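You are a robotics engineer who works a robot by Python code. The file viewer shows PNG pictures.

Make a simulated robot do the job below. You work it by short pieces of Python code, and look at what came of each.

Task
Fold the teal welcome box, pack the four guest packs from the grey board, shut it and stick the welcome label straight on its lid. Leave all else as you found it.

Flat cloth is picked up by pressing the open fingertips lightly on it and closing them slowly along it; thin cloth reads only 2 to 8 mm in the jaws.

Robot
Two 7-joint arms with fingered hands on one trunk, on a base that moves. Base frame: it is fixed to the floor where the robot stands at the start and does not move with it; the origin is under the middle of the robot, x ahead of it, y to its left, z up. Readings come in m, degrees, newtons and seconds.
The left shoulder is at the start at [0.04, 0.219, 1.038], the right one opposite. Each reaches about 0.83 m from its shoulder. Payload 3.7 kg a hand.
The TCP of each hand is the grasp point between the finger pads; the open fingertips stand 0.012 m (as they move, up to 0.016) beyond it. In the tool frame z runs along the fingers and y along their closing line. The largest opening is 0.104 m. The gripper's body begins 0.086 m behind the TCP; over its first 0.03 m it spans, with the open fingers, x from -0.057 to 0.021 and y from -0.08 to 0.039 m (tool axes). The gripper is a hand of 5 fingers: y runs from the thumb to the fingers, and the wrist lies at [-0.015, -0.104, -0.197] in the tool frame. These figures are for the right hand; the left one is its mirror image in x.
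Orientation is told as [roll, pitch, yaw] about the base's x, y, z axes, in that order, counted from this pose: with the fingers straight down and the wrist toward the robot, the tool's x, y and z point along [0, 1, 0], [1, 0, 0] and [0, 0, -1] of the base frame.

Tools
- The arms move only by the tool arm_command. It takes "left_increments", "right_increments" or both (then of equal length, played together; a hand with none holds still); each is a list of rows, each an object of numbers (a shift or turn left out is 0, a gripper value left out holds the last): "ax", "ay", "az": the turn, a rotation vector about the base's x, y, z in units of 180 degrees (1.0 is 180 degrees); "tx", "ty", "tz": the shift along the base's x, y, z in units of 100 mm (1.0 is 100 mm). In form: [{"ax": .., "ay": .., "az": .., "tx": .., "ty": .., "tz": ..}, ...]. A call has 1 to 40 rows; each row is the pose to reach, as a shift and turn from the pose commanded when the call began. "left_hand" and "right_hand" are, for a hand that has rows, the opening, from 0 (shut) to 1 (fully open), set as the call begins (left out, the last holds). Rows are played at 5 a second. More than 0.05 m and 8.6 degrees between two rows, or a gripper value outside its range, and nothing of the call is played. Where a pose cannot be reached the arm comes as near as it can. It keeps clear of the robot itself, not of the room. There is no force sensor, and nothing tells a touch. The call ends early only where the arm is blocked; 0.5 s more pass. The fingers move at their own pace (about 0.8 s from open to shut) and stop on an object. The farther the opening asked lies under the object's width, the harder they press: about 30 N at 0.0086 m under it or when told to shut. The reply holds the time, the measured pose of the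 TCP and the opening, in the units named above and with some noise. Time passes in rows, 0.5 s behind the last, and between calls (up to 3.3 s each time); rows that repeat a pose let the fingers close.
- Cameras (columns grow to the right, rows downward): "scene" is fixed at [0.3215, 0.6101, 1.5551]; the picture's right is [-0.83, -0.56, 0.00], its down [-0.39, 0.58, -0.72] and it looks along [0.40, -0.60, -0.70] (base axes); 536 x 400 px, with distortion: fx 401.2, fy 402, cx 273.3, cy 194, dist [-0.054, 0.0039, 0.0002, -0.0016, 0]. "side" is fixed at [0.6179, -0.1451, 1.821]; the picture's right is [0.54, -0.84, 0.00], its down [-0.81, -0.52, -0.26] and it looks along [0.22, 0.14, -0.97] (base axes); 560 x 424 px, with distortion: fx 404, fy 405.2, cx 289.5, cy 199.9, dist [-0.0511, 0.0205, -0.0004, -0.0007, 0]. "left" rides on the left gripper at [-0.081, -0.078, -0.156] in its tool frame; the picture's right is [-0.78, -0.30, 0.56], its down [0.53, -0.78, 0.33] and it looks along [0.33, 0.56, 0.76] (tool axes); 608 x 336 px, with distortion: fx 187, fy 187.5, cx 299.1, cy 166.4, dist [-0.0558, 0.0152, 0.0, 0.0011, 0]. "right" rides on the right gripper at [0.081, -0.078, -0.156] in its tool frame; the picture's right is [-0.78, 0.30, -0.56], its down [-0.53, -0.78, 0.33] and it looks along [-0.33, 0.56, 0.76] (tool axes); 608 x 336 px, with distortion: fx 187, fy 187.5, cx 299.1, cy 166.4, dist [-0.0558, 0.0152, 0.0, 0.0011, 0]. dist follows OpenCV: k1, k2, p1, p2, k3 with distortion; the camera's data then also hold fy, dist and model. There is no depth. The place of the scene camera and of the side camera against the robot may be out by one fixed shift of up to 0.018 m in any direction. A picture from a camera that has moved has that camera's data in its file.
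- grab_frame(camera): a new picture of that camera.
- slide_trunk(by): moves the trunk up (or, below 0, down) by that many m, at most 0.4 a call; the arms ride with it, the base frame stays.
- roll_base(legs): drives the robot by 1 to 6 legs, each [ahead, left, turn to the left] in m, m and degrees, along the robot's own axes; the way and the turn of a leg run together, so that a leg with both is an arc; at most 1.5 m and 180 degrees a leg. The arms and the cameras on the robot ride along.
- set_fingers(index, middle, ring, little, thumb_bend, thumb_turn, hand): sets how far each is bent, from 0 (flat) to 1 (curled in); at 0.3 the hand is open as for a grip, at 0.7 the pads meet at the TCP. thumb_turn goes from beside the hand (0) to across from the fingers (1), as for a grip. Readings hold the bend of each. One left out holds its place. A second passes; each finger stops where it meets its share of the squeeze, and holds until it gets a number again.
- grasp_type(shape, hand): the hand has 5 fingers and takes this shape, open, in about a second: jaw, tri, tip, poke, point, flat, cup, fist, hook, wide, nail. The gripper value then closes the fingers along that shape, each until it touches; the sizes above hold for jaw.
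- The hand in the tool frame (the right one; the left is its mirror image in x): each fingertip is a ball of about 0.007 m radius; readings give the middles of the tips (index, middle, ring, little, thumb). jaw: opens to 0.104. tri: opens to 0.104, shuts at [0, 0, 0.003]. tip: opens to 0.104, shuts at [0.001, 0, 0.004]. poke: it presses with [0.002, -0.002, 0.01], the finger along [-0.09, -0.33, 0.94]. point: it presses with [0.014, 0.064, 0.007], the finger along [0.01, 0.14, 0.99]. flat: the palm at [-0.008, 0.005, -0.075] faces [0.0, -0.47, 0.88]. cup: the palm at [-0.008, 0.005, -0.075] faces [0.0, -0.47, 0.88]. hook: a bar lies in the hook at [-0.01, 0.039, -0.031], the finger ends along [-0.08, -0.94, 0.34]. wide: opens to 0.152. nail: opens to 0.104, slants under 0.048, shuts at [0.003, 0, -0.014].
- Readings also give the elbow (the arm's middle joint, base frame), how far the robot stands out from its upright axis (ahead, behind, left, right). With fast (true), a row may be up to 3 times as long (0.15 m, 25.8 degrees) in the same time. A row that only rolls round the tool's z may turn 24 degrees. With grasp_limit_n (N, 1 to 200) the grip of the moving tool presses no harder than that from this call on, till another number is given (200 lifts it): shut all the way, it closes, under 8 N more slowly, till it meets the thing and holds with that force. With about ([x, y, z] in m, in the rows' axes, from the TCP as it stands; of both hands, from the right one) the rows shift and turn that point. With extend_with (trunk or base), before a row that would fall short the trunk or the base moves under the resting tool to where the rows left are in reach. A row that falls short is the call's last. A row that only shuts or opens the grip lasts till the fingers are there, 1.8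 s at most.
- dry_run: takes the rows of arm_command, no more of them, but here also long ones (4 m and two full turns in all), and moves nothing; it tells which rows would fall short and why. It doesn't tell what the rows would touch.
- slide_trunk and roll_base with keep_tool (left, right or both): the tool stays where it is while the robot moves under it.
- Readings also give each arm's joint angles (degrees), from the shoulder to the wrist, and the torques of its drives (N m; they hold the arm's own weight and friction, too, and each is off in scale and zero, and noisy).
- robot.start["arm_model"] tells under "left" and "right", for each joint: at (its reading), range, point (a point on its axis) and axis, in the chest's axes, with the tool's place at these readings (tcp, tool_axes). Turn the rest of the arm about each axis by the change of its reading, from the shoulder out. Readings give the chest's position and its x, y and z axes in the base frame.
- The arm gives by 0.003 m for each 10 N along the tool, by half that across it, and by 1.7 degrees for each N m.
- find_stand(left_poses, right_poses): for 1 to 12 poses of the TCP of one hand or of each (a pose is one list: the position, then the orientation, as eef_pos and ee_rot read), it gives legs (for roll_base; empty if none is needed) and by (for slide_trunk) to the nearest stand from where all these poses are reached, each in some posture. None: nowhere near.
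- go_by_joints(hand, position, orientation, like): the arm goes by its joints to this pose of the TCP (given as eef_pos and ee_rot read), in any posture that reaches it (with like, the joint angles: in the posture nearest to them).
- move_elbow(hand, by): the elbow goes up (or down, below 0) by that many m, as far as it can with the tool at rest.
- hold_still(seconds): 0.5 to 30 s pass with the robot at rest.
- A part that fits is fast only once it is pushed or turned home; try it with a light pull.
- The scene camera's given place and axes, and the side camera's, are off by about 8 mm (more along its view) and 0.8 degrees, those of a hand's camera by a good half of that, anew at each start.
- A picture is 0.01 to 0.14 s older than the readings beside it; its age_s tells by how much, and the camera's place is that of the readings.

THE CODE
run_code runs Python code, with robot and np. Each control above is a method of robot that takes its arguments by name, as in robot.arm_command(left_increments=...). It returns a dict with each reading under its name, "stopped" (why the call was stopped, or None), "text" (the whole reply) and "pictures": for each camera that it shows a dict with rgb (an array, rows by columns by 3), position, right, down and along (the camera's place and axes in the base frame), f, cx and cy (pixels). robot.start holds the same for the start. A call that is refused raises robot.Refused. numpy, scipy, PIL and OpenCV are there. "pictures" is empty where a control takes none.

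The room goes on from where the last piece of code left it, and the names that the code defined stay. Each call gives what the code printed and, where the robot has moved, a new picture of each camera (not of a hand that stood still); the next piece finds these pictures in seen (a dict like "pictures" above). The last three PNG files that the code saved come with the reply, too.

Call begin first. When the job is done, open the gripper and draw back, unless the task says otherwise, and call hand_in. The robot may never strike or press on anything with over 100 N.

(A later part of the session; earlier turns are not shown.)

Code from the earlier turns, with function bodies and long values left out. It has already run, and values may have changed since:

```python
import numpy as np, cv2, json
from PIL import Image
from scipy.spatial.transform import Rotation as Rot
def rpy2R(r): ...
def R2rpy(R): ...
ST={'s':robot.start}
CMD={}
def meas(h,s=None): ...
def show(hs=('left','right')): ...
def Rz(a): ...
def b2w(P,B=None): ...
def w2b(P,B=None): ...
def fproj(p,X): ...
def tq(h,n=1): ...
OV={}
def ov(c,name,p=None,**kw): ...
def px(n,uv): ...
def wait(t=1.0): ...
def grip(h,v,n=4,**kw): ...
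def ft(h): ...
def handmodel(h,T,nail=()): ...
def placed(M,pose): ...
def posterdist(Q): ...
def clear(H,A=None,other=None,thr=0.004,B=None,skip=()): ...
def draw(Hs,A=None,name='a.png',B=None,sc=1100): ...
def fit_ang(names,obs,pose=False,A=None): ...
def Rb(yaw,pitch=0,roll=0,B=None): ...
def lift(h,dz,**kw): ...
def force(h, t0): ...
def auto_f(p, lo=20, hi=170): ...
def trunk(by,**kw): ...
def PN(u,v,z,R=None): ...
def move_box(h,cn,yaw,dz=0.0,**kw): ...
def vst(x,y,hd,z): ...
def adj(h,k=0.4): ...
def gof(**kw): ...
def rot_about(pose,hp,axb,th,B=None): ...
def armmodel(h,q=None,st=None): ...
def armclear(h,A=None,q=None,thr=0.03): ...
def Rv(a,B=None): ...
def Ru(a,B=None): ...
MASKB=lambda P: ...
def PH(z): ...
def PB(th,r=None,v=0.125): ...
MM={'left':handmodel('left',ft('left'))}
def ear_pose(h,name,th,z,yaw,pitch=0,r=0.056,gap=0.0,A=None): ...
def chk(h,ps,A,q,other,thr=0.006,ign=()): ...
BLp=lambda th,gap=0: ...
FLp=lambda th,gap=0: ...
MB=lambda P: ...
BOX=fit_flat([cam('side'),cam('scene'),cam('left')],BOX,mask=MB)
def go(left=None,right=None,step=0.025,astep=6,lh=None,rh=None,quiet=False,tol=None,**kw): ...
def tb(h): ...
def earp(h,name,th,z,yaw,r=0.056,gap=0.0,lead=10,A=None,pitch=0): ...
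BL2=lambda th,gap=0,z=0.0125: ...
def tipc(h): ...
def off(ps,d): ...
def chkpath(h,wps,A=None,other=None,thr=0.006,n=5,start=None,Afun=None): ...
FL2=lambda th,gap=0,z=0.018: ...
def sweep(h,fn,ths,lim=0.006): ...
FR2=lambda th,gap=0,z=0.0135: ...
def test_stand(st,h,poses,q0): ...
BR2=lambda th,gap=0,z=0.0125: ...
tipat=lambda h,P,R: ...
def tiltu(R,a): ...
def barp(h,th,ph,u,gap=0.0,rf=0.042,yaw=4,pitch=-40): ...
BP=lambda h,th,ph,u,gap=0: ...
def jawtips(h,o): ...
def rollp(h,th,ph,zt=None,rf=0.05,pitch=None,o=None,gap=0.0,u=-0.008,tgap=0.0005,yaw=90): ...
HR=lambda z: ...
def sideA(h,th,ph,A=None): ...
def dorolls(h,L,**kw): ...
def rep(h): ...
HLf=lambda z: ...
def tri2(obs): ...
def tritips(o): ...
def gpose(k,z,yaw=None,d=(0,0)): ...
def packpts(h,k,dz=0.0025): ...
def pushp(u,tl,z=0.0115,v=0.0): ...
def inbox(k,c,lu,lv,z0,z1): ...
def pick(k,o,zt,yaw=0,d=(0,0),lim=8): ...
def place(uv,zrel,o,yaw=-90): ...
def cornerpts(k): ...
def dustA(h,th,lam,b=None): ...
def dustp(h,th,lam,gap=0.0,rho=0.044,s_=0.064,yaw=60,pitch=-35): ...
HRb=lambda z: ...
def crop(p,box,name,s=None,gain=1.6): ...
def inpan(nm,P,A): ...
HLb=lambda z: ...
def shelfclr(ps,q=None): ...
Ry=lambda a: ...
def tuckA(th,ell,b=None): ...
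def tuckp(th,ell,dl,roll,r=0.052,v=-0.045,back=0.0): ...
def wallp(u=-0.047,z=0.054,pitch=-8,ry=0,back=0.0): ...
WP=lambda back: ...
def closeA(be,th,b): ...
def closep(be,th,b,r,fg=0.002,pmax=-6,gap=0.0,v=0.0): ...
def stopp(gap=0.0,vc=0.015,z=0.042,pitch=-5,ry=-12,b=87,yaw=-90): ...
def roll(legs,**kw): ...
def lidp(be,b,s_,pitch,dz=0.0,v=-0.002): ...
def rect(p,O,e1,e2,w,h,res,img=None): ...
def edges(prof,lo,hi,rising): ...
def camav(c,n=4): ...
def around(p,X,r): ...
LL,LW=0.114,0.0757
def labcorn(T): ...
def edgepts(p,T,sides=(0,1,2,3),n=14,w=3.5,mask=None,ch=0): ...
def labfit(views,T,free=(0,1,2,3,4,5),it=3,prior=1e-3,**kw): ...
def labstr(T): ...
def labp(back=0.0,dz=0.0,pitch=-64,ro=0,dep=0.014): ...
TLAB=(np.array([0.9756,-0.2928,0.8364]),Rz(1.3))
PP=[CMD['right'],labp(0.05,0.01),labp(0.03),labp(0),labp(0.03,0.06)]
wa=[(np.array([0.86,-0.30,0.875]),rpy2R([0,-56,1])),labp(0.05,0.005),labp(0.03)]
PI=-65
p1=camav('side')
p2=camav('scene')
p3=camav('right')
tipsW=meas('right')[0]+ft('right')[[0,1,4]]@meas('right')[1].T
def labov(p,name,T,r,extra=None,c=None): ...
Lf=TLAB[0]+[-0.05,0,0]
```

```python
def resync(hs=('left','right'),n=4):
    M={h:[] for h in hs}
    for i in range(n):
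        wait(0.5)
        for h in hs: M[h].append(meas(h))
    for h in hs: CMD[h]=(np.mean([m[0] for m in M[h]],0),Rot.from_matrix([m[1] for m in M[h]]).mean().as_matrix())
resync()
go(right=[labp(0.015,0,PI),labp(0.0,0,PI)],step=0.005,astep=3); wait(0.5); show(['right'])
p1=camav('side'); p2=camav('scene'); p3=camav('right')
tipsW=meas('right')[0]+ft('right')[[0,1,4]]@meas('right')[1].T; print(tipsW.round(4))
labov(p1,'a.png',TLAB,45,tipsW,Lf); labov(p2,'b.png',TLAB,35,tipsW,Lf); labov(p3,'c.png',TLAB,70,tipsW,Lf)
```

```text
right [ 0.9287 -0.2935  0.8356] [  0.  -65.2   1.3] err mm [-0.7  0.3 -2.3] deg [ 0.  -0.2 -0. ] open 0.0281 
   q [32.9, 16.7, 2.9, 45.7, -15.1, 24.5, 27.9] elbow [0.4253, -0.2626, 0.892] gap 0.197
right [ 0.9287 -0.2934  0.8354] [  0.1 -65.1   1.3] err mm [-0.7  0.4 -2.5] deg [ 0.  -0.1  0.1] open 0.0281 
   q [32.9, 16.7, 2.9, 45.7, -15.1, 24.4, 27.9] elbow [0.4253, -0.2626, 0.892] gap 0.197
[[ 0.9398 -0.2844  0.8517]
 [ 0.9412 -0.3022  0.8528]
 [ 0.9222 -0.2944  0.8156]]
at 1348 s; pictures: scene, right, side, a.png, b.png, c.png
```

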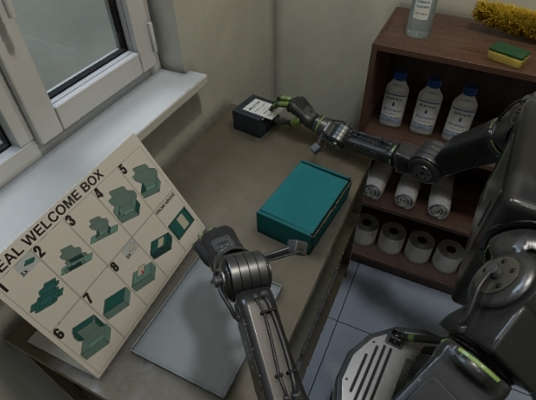

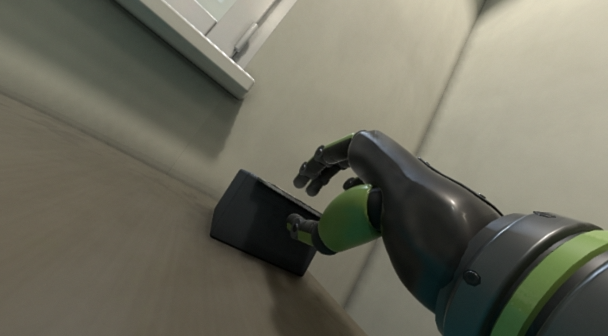

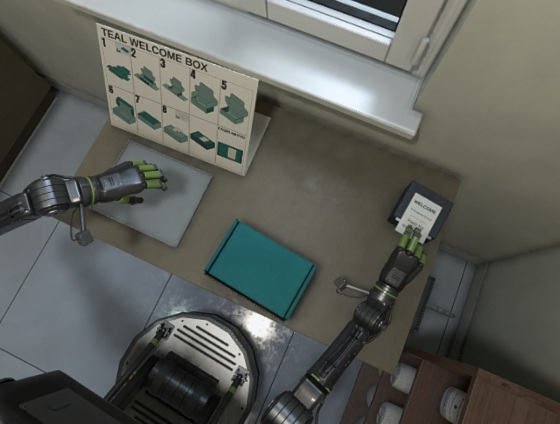

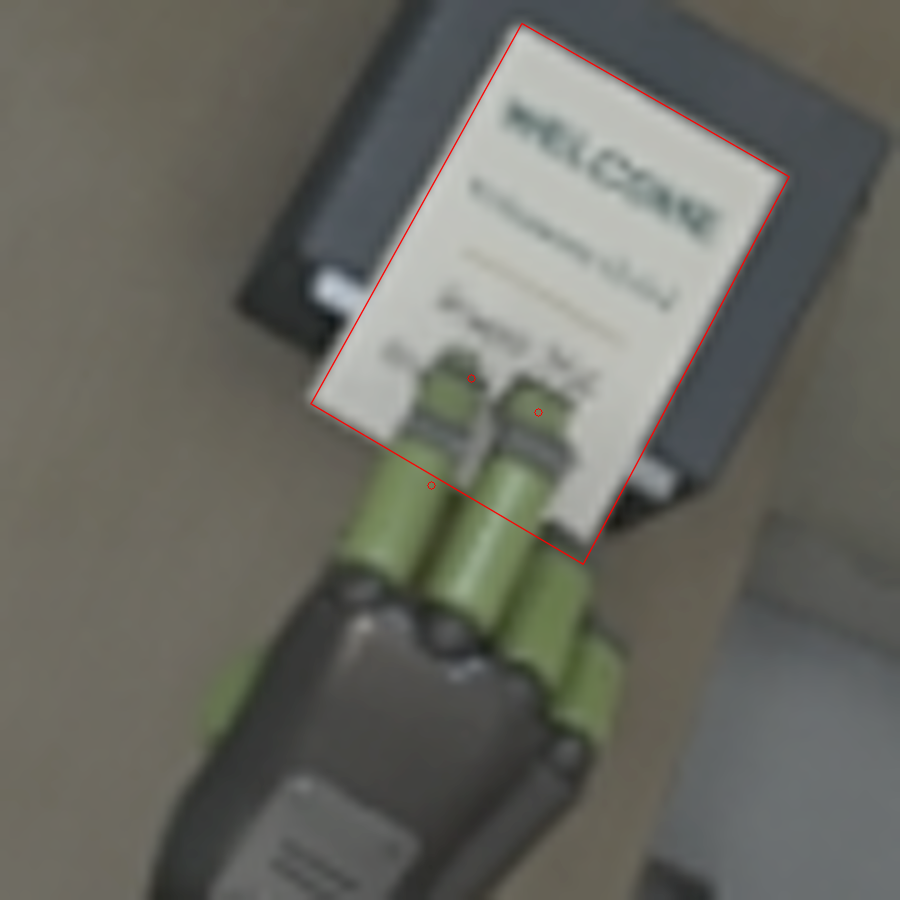

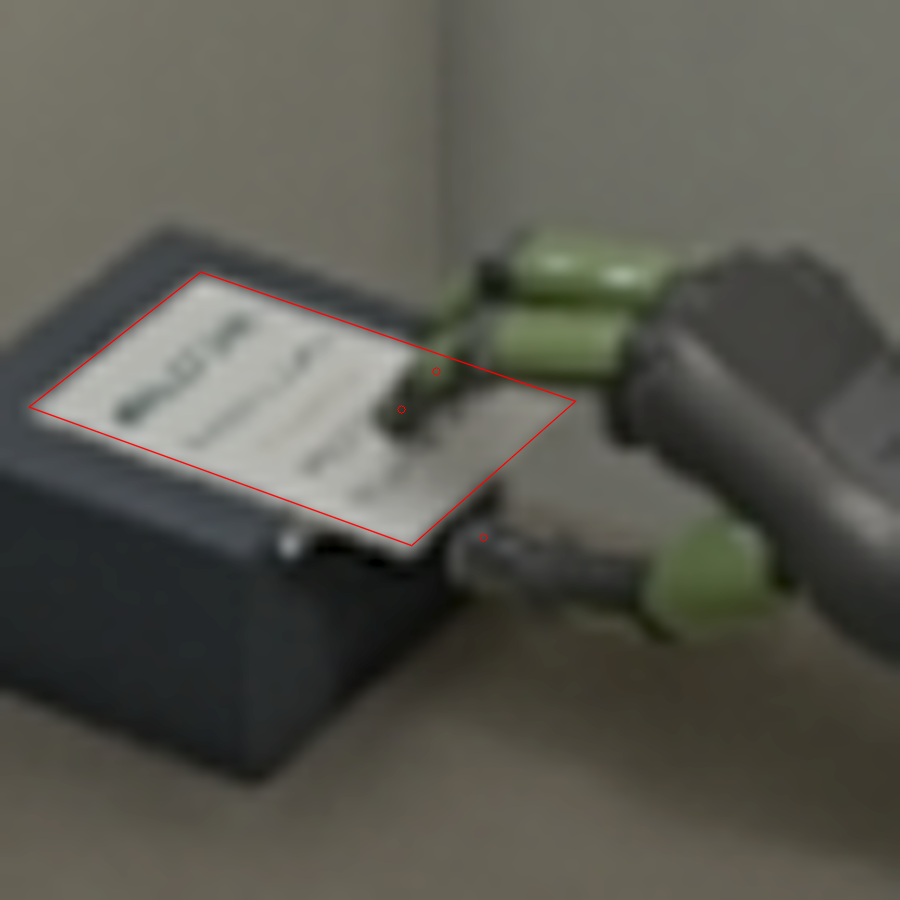

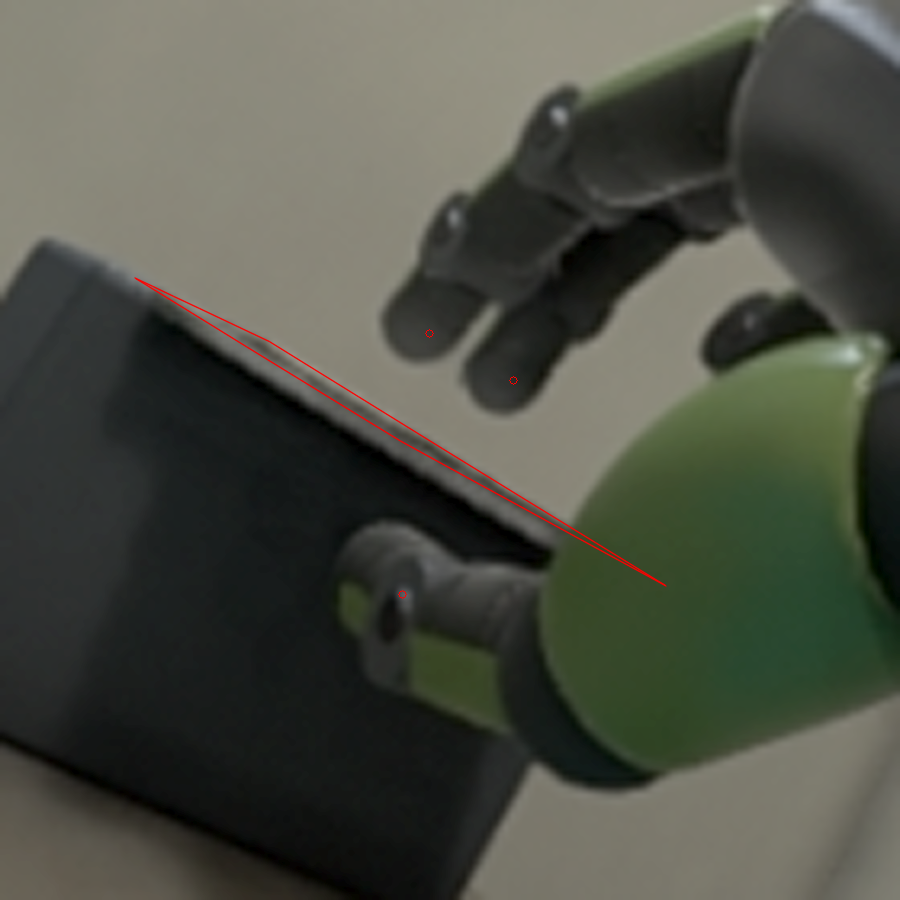

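```python
go(right=(CMD['right'][0]+[0.0005,-0.002,0.001],CMD['right'][1]),step=0.002,quiet=True)
grip('right',0.0,n=6,grasp_limit_n=15); wait(0.5); show(['right']); print(ft('right')[[0,1,4]].round(4))
t0r=tq('right').copy()
p1=camav('side'); p2=camav('scene'); p3=camav('right')
labov(p1,'a.png',TLAB,45,None,Lf); labov(p2,'b.png',TLAB,35,None,Lf); labov(p3,'c.png',TLAB,70,None,Lf)
```

```text
right [ 0.9307 -0.2948  0.8386] [ -0.4 -65.7   1.5] err mm [ 0.8  1.  -0.3] deg [-0.1 -0.7 -0.2] open 0.0 
   q [33.1, 16.7, 3.1, 45.8, -15.1, 24.6, 27.6] elbow [0.4251, -0.2639, 0.8929] gap 0.196
[[ 0.0084  0.0035  0.0037]
 [-0.0066  0.0038  0.0037]
 [ 0.0001 -0.0098  0.0028]]
at 1353 s; pictures: scene, right, side, a.png, b.png, c.png
```

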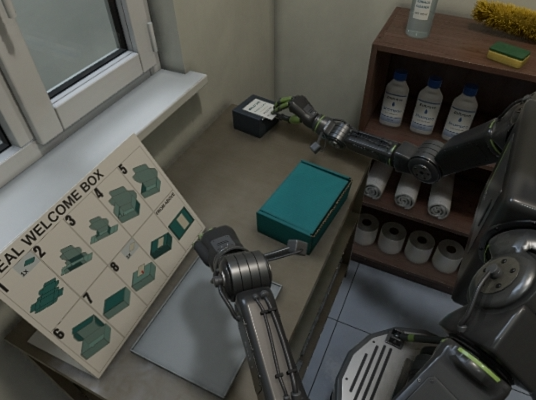

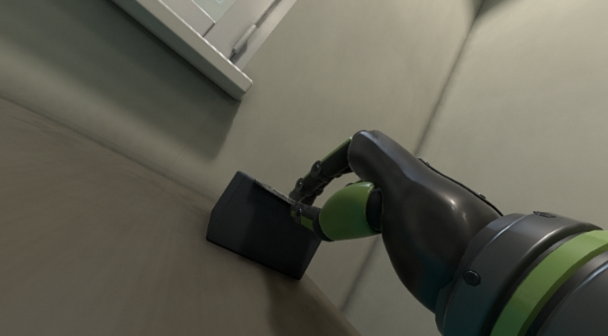

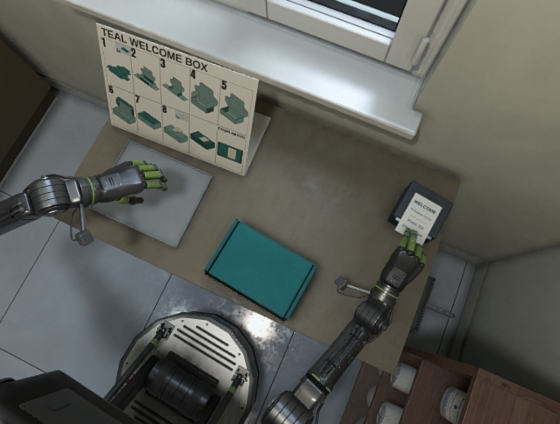

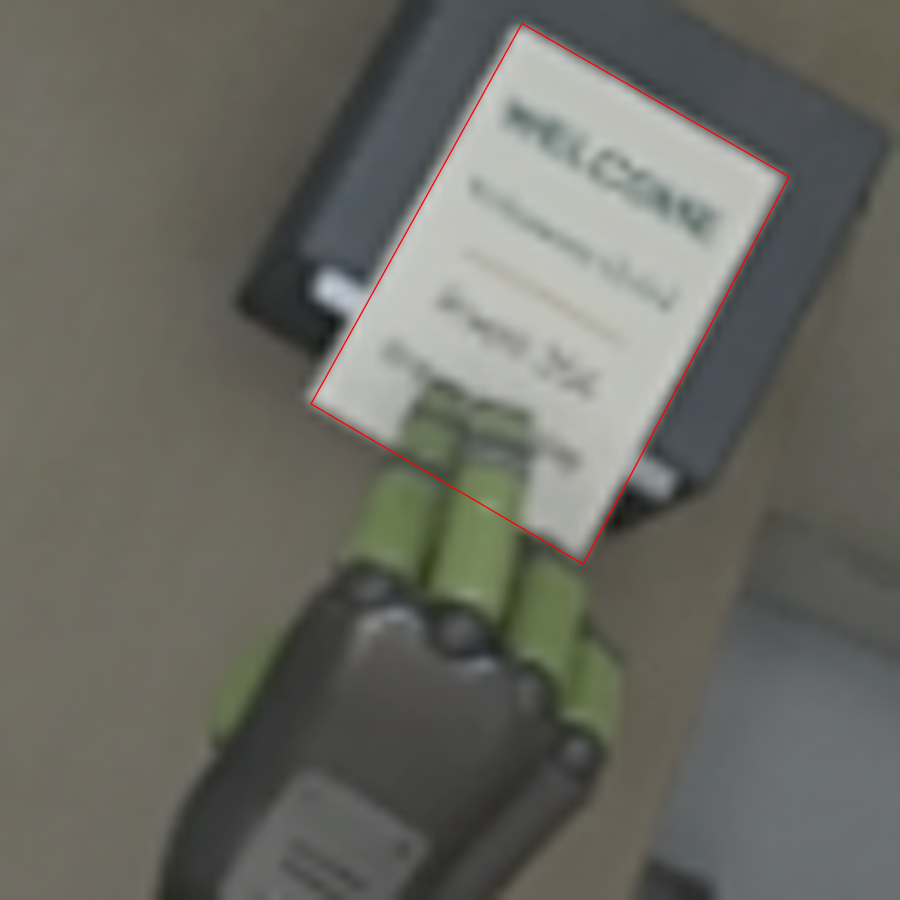

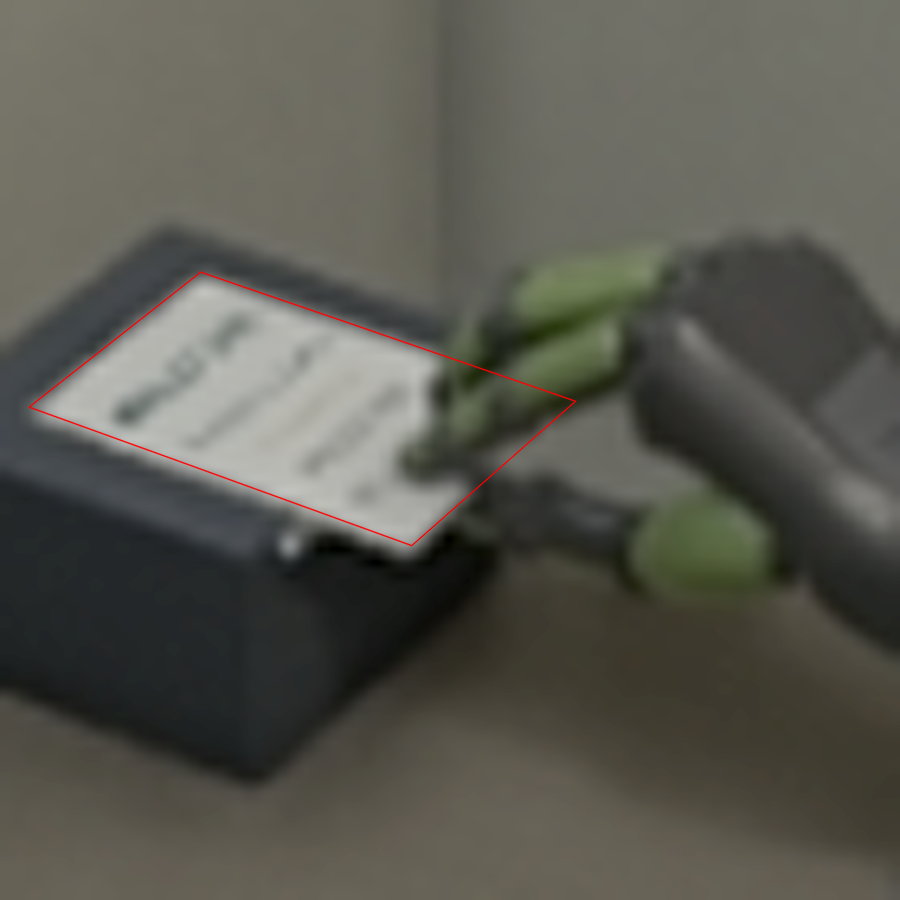

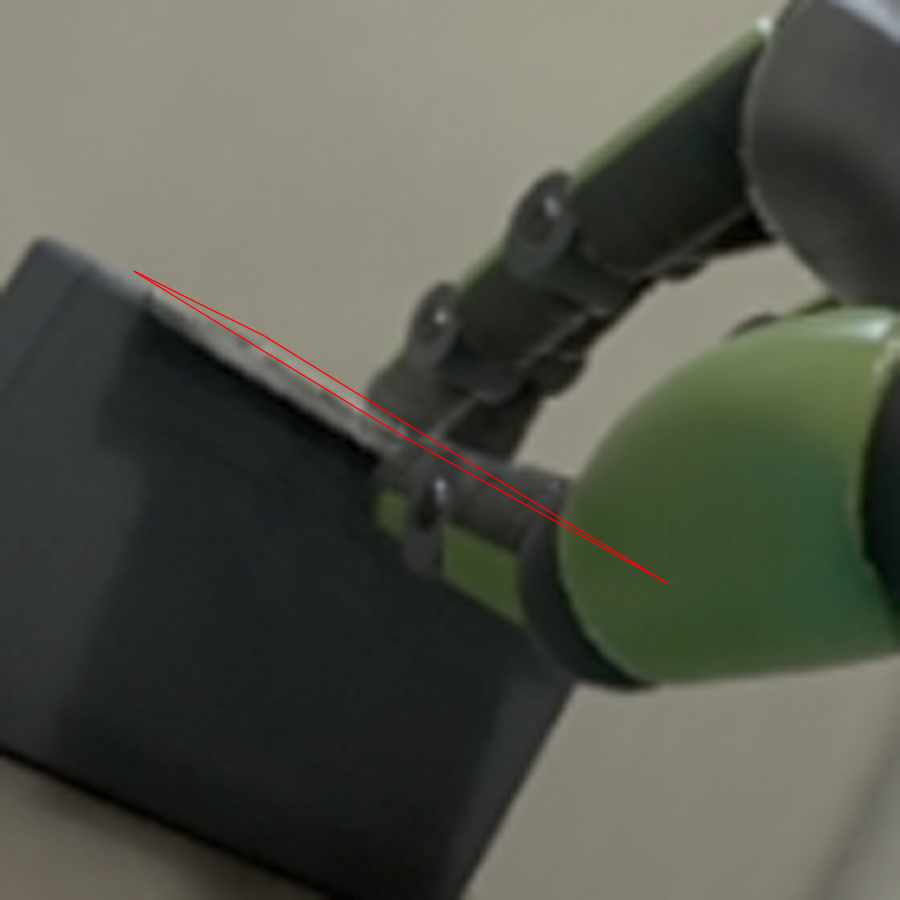

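```python
G0=CMD['right']
for dz,dx in ((0.005,0.001),(0.010,0.002),(0.016,0.004)):
    go(right=(G0[0]+[-dx,0,dz],G0[1]),step=0.0025,quiet=True,tol=0.012); print(dz,force('right',t0r),((meas('right')[0]-CMD['right'][0])*1000).round(1),ft('right')[[0,1,4]].round(4).tolist())
p1=camav('side'); p2=camav('scene'); p3=camav('right')
labov(p1,'a.png',TLAB,45,None,Lf); labov(p2,'b.png',TLAB,35,None,Lf); labov(p3,'c.png',TLAB,70,None,Lf)
```

```text
0.005 [-1.  -1.4  1.8] [ 0.1  1.4 -0.9] [[0.0084, 0.0035, 0.0037], [-0.0094, 0.0043, 0.0046], [0.001, -0.0081, 0.0026]]
0.01 [-1.3 -1.8  2.1] [ 0.8  1.5 -1.1] [[0.0084, 0.0035, 0.0037], [-0.0073, 0.0023, 0.0042], [0.001, -0.0081, 0.0026]]
0.016 [-1.4 -1.7  2.6] [-0.3  1.8 -1.8] [[0.0086, 0.0032, 0.0038], [-0.0104, 0.0026, 0.0028], [-0.0002, -0.0078, 0.0028]]
at 1355 s; pictures: scene, right, side, a.png, b.png, c.png
```

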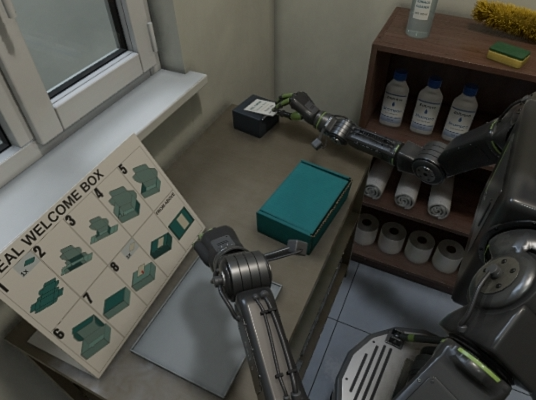

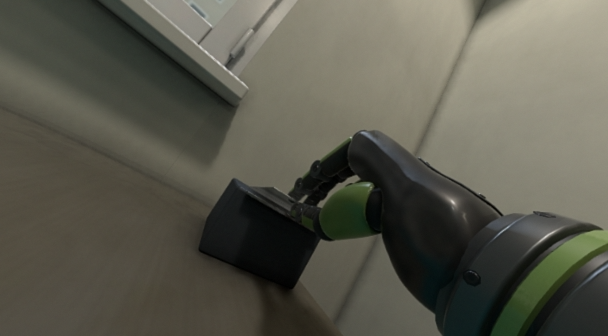

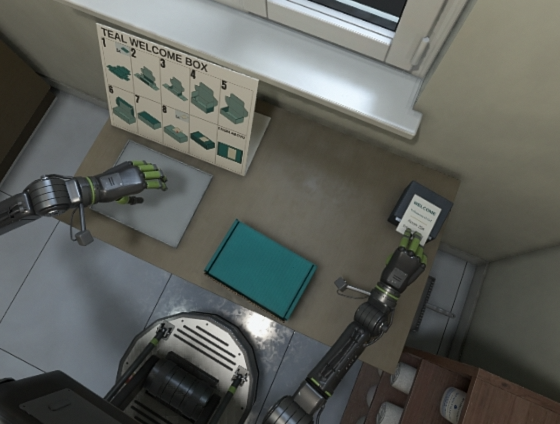

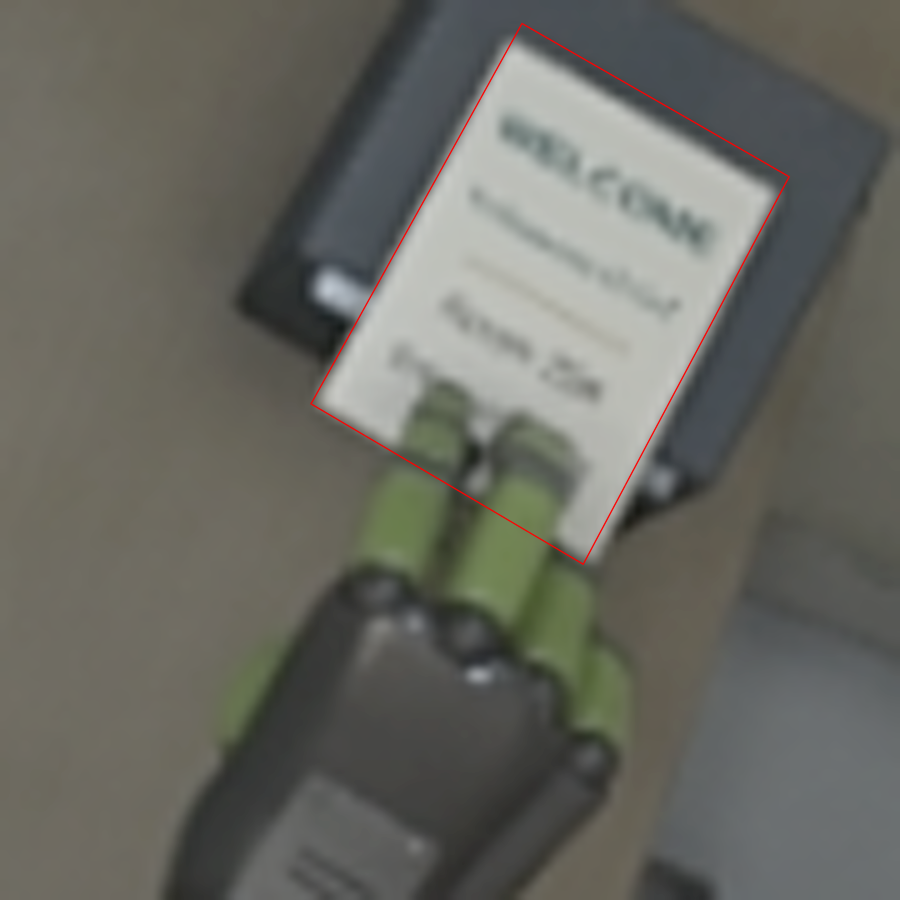

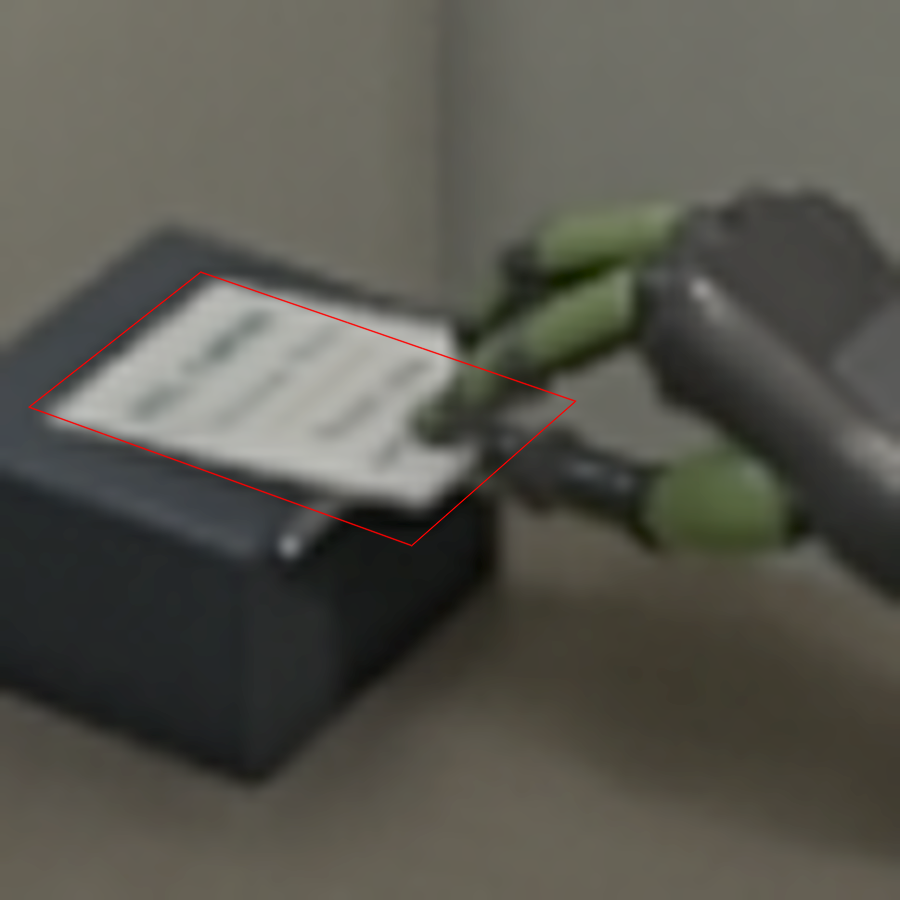

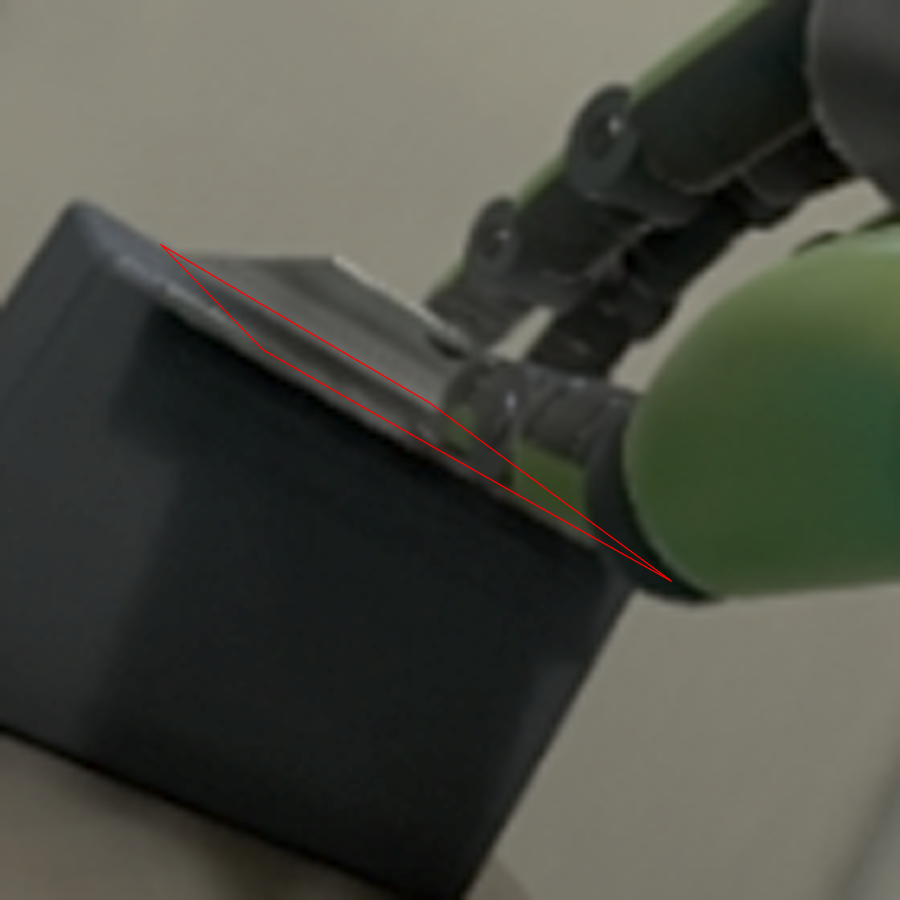

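```python
go(right=[(G0[0]+[-0.008,0,0.045],G0[1]),(G0[0]+[-0.015,0,0.09],G0[1])],step=0.006,tol=0.012); wait(1.0); print(ft('right')[[0,1,4]].round(4).tolist())
p1=camav('side'); p2=camav('scene'); p3=camav('right')
Lh=meas('right')[0]+[0.035,0,-0.025]
crop(p1,around(p1,Lh,45),'a.png'); crop(p2,around(p2,Lh,35),'b.png'); crop(p3,around(p3,Lh,70),'c.png')
```

```text
right [ 0.9162 -0.2952  0.9284] [ -0.4 -65.    1.7] err mm [ 1.3  0.6 -0.5] deg [-0.2 -0.   0. ] open 0.0 
   q [28.1, 24.5, -3.5, 70.3, -12.3, 4.2, 36.1] elbow [0.3986, -0.3019, 0.8916] gap 0.164
[[0.0086, 0.0032, 0.0038], [-0.0104, 0.0026, 0.0028], [0.0, -0.0069, 0.0035]]
a.png (378, 176, 468, 266) 10.0
b.png (234, 56, 304, 126) 12.857142857142858
c.png (210, 145, 350, 285) 6.428571428571429
at 1359 s; pictures: scene, right, side, a.png, b.png, c.png
```

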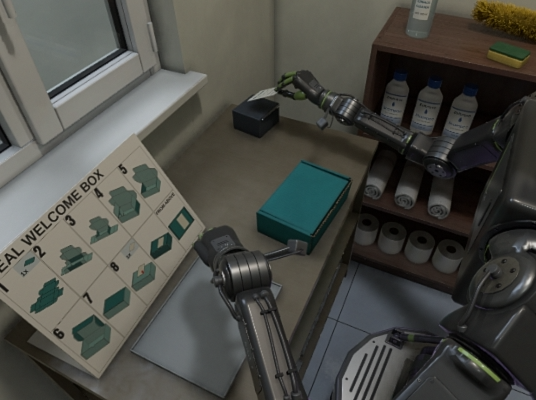

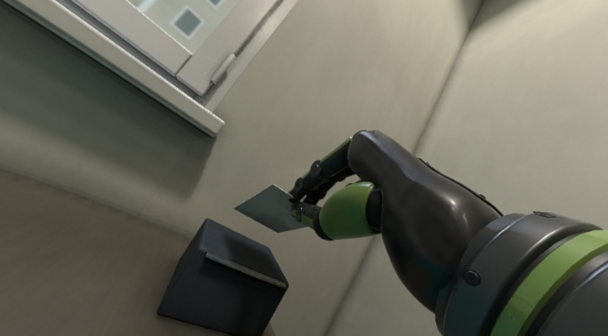

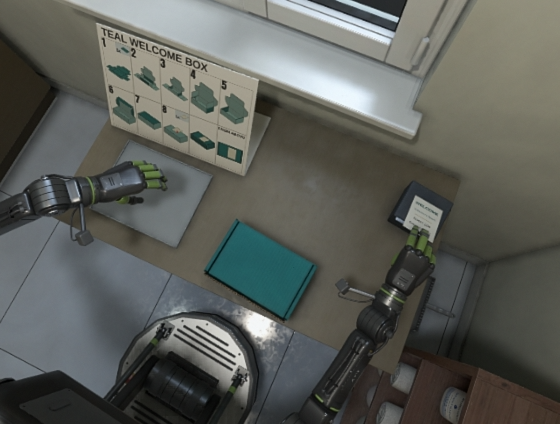

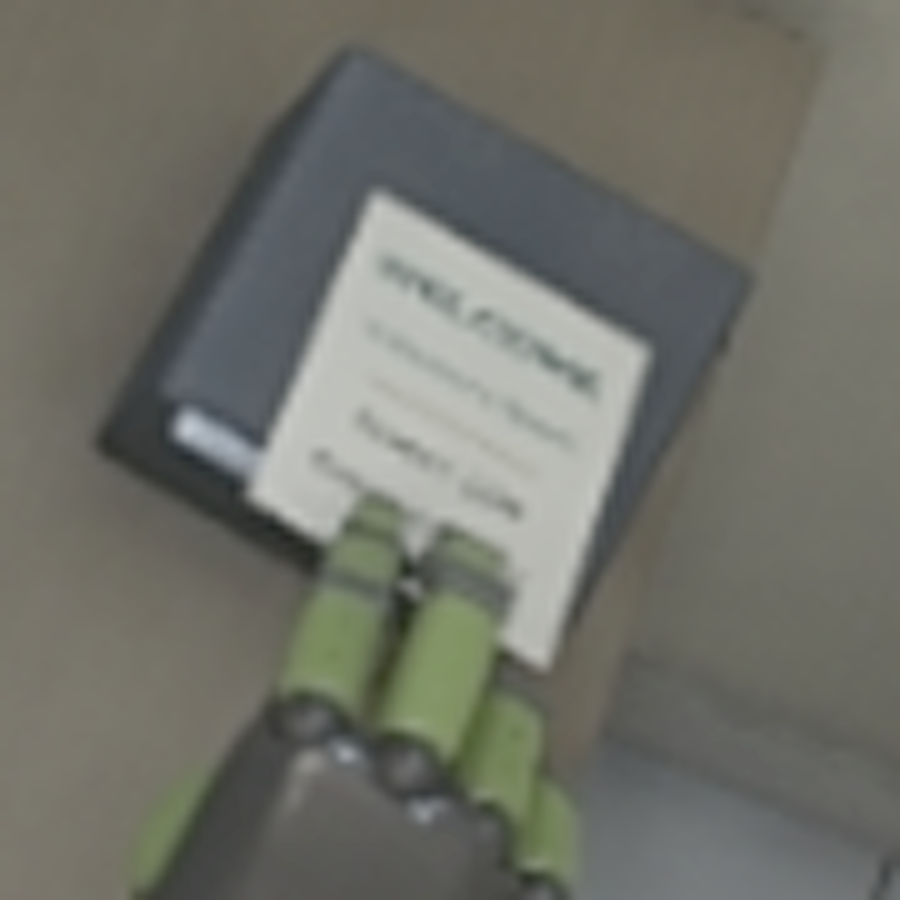

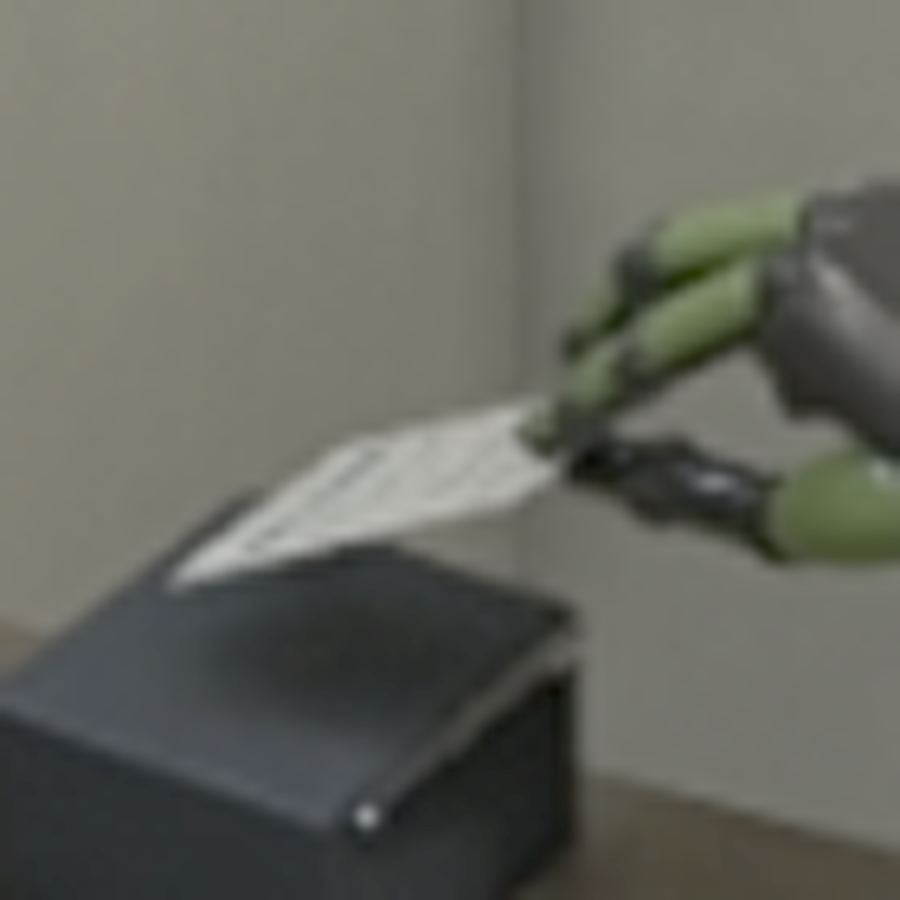

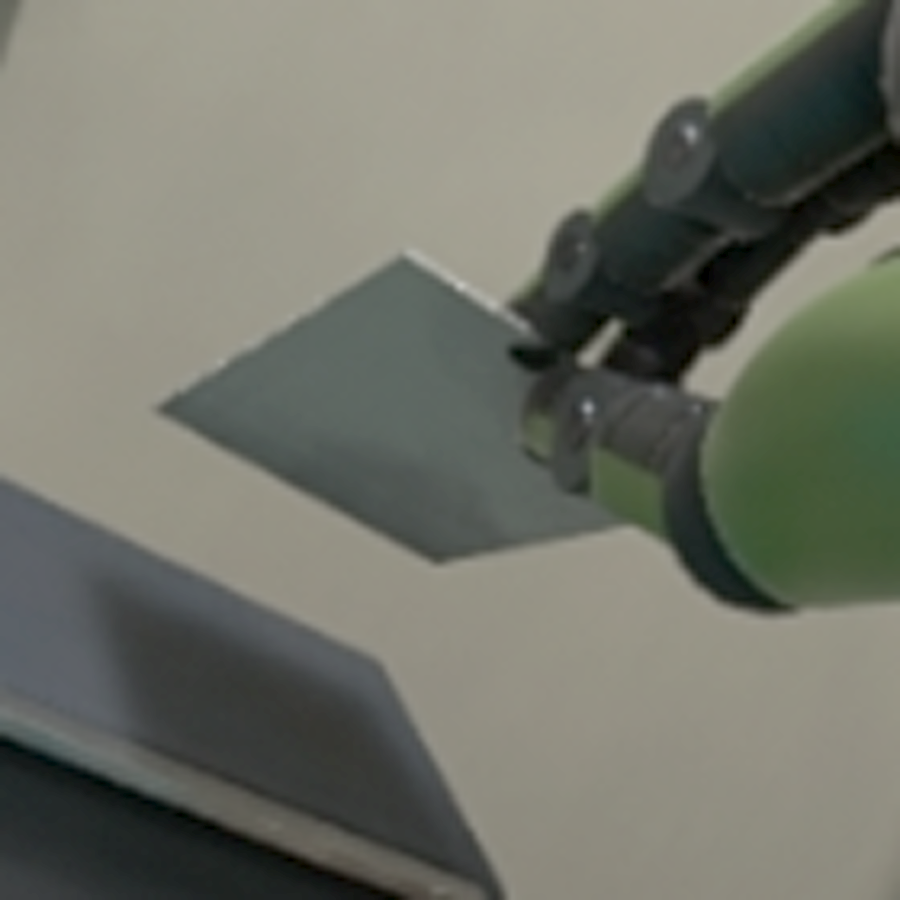

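```python
C={'FL':[('a',(243,495)),('b',(505,507)),('c',(405,251))],'BL':[('a',(375,187)),('b',(165,589)),('c',(153,408))],'BR':[('a',(655,346)),('b',(343,441)),('c',(440,565))]}
X={k:tri2([px(*x) for x in o]) for k,o in C.items()}; print(X)
ex=X['BL'][0]-X['FL'][0]; ey=X['BL'][0]-X['BR'][0]; print(np.linalg.norm(ex),np.linalg.norm(ey)); ex/=np.linalg.norm(ex); ey-=ex*(ey@ex); ey/=np.linalg.norm(ey)
T0=((X['FL'][0]+X['BR'][0])/2,np.c_[ex,ey,np.cross(ex,ey)]); print(labstr(T0))
def intool(T,ps=None):
    p,R=ps or CMD['right']; return (R.T@(T[0]-p),R.T@T[1])
mk_side=lambda k,t:(k==0 and 0.2<t<0.9)
T,n,e=labfit([(p1,dict(mask=mk_side)),(p2,dict(sides=(2,3),w=2.5))],T0); print(labstr(T),n,e)
TT=intool(T); print('in tool: front edge mid',(TT[0]+TT[1]@[-LL/2,0,0]).round(4),TT[1].round(3))
labov(p1,'a.png',T,45); labov(p2,'b.png',T,35)
pr0=p3; wait(5); p3=camav('right'); labov(p3,'c.png',T,70)
b_=around(p3,T[0],60); a0=cv2.cvtColor(pr0['rgb'][b_[1]:b_[3],b_[0]:b_[2]],cv2.COLOR_RGB2GRAY).astype(np.float32); a1=cv2.cvtColor(p3['rgb'][b_[1]:b_[3],b_[0]:b_[2]],cv2.COLOR_RGB2GRAY).astype(np.float32); print(np.abs(a0-a1).max(),np.abs(a0-a1).mean())
```

```text
{'FL': (array([ 0.9091, -0.2562,  0.9272]), np.float64(1.047706404958987)), 'BL': (array([ 1.0094, -0.2535,  0.8745]), np.float64(1.4536768382370298)), 'BR': (array([ 1.0111, -0.3287,  0.8739]), np.float64(0.7785228110001015))}
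0.11329686847597427 0.07525045906860574
(array([ 0.9601, -0.2925,  0.9005]), array([ 1.57, 27.69,  0.52]))
(array([ 0.9611, -0.2909,  0.8979]), array([ 2.14, 28.19,  0.92])) [44, 28] 0.11
in tool: front edge mid [ 0.0031 -0.0053 -0.0019] [[ 0.013  1.    -0.009]
 [-0.056  0.01   0.998]
 [ 0.998 -0.012  0.056]]
63.0 4.168958
at 1364 s; pictures: scene, side, a.png, b.png, c.png
```

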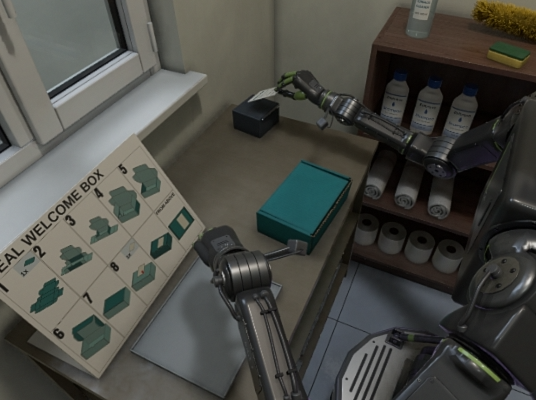

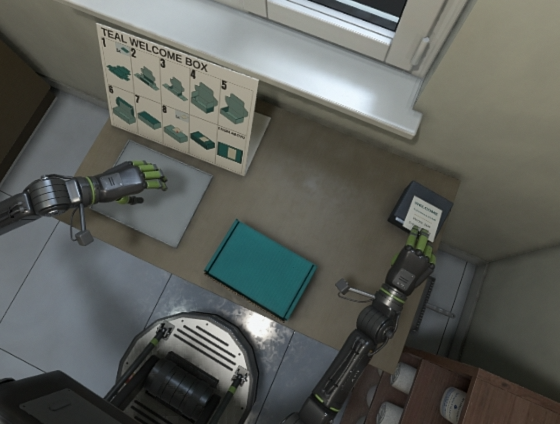

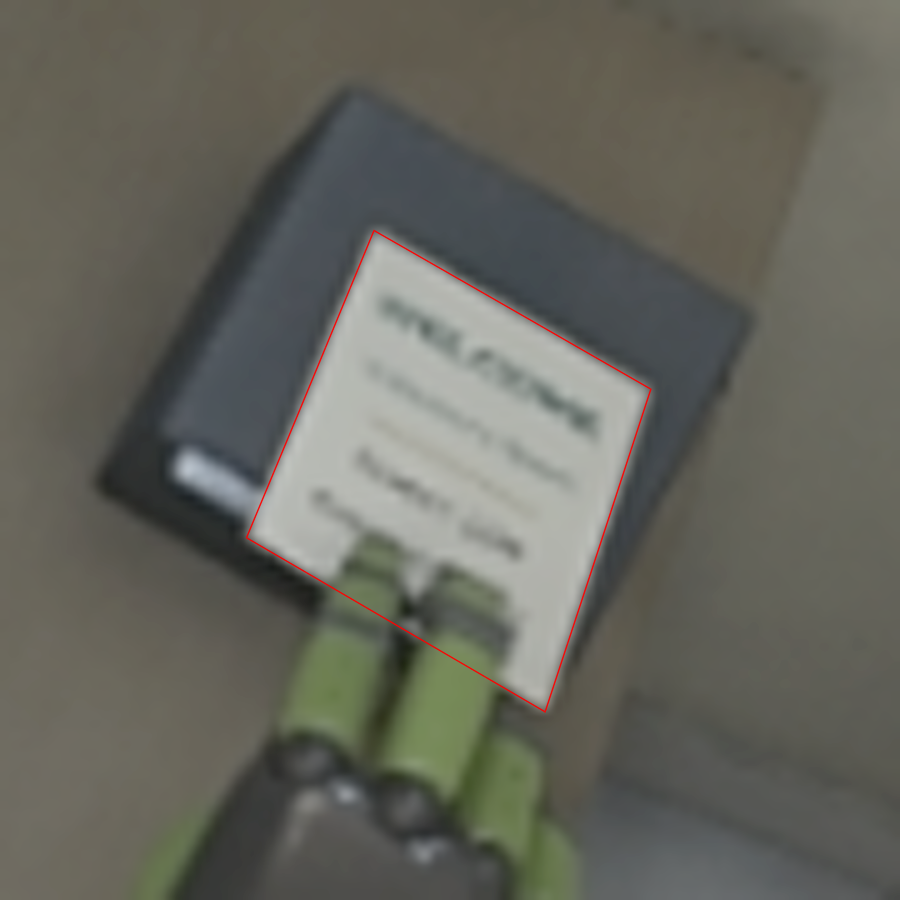

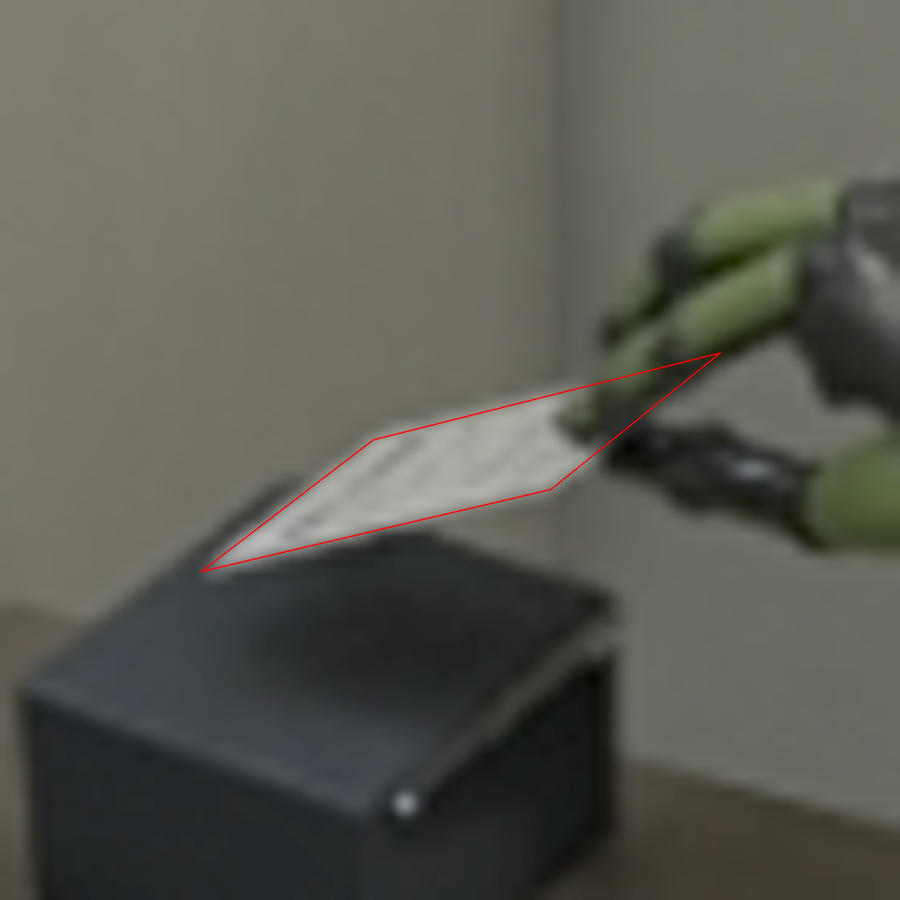

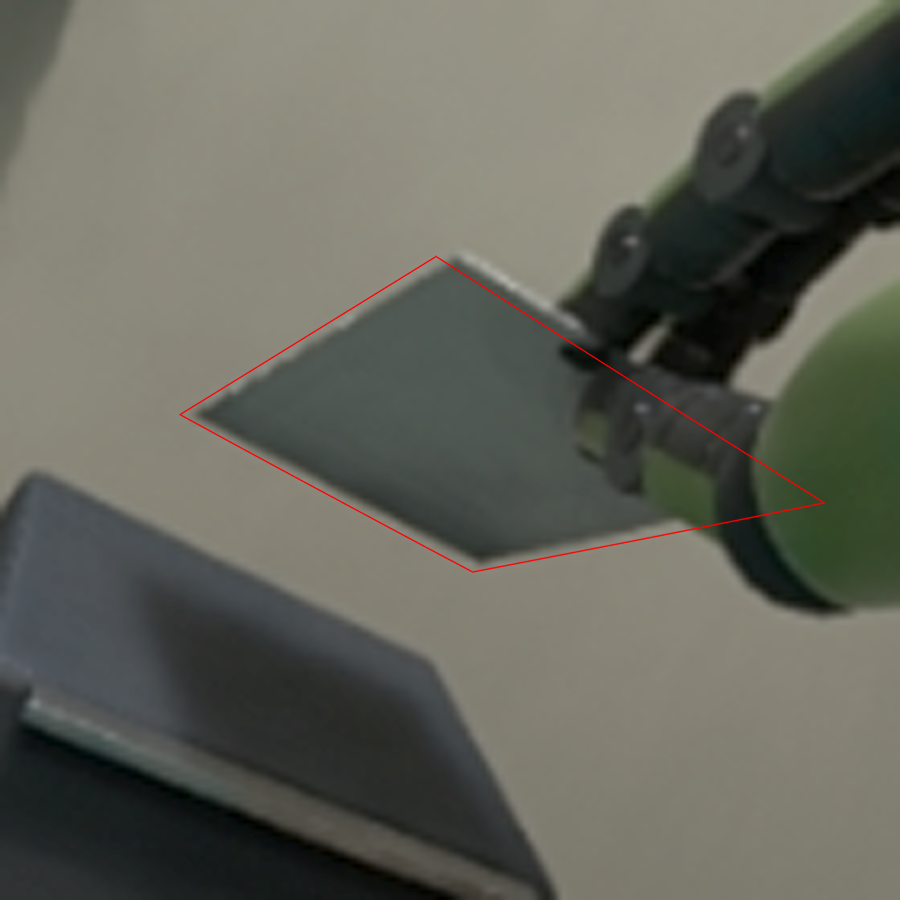

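```python
def cornerpx(p):  # label corners in the right picture (slip monitor)
    return None
pslip=p3
TT=(TT[0]+np.array([-0.001,0.002,-0.001]),TT[1])
ov('side','a.png',p=p1,line=True); ov('scene','b.png',p=p2,line=True)
def labpose(tilt,h,u=0.058,v=-0.0196,yaw=0.0,zl=0.0735):
    # TCP pose that puts the middle of the label's far edge at (u,v,zl+h) with the label nose-down by tilt
    Rl=Rz(BOX['yaw']+yaw)@Ry(tilt); far=b2w([u,v,zl+h]); c=far-Rl@[LL/2,0,0]; R=Rl@TT[1].T; return (c-R@TT[0],R)
Tc=ft('right').copy(); MRc=handmodel('right',Tc); MM['right']=MRc
for tilt in (28,22,16,12):
    ps=labpose(tilt,0); print(tilt,w2b(ps[0]).round(3),np.round(R2rpy(ps[1]),1),clear(placed(MRc,ps),thr=0.015))
st=vst(0.10,0.035,-8,1.136)
for r_ in test_stand(st,'right',[(np.array([0.76,-0.12,0.97]),CMD['right'][1]),labpose(28,0.05),labpose(22,0),labpose(16,0),off(labpose(16,0),[-0.04,0,0])],ST['s']['right_joint angles']): print(r_)
for r_ in test_stand(st,'left',[(b2w([0.045,-0.02,0.085]),Rb(-75,-10)),(b2w([-0.05,-0.02,0.085]),Rb(-75,-10))],[55,25,-50,70,85,-75,-45]): print(r_)
```

```text
a.png side (178, 192, 341, 346) 6.5
b.png scene (230, 134, 376, 279) 6.9
28 [-0.039 -0.022  0.129] [ -1.9 -65.2   4.3] {}
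22 [-0.044 -0.022  0.118] [ -2.4 -71.2   4.7] {}
16 [-0.048 -0.022  0.108] [ -3.2 -77.2   5.5] {'th1:f': 14.1, 'th2:f': 9.4}
12 [-0.05  -0.022  0.1  ] [ -4.3 -81.2   6.6] {'th1:f': 9.4, 'th2:f': -0.1, 'thT:f': 8.1, 'th2:l': 8.1, 'thT:l': 8.1, 'th2:t': 8.3, 'thT:t': 8.3}
([25, -5, -14, 88, -27, -13, 27], 0.0, 0.311, 0.313)
([-1, -10, -21, 112, -36, -14, 22], 0.0, 0.386, 0.388)
([-7, -17, -12, 100, -27, 12, 9], 0.0, 0.426, 0.414)
([-6, -17, -10, 93, -22, 24, 4], 0.0, 0.425, 0.414)
([-14, -15, -12, 100, -22, 25, 4], 0.0, 0.43, 0.419)
([60, 14, -50, 61, 74, -59, -36], 0.0, 0.715, 0.533)
([48, 20, -49, 90, 62, -63, -17], 0.0, 0.761, 0.541)
at 1364 s; pictures: a.png, b.png
```

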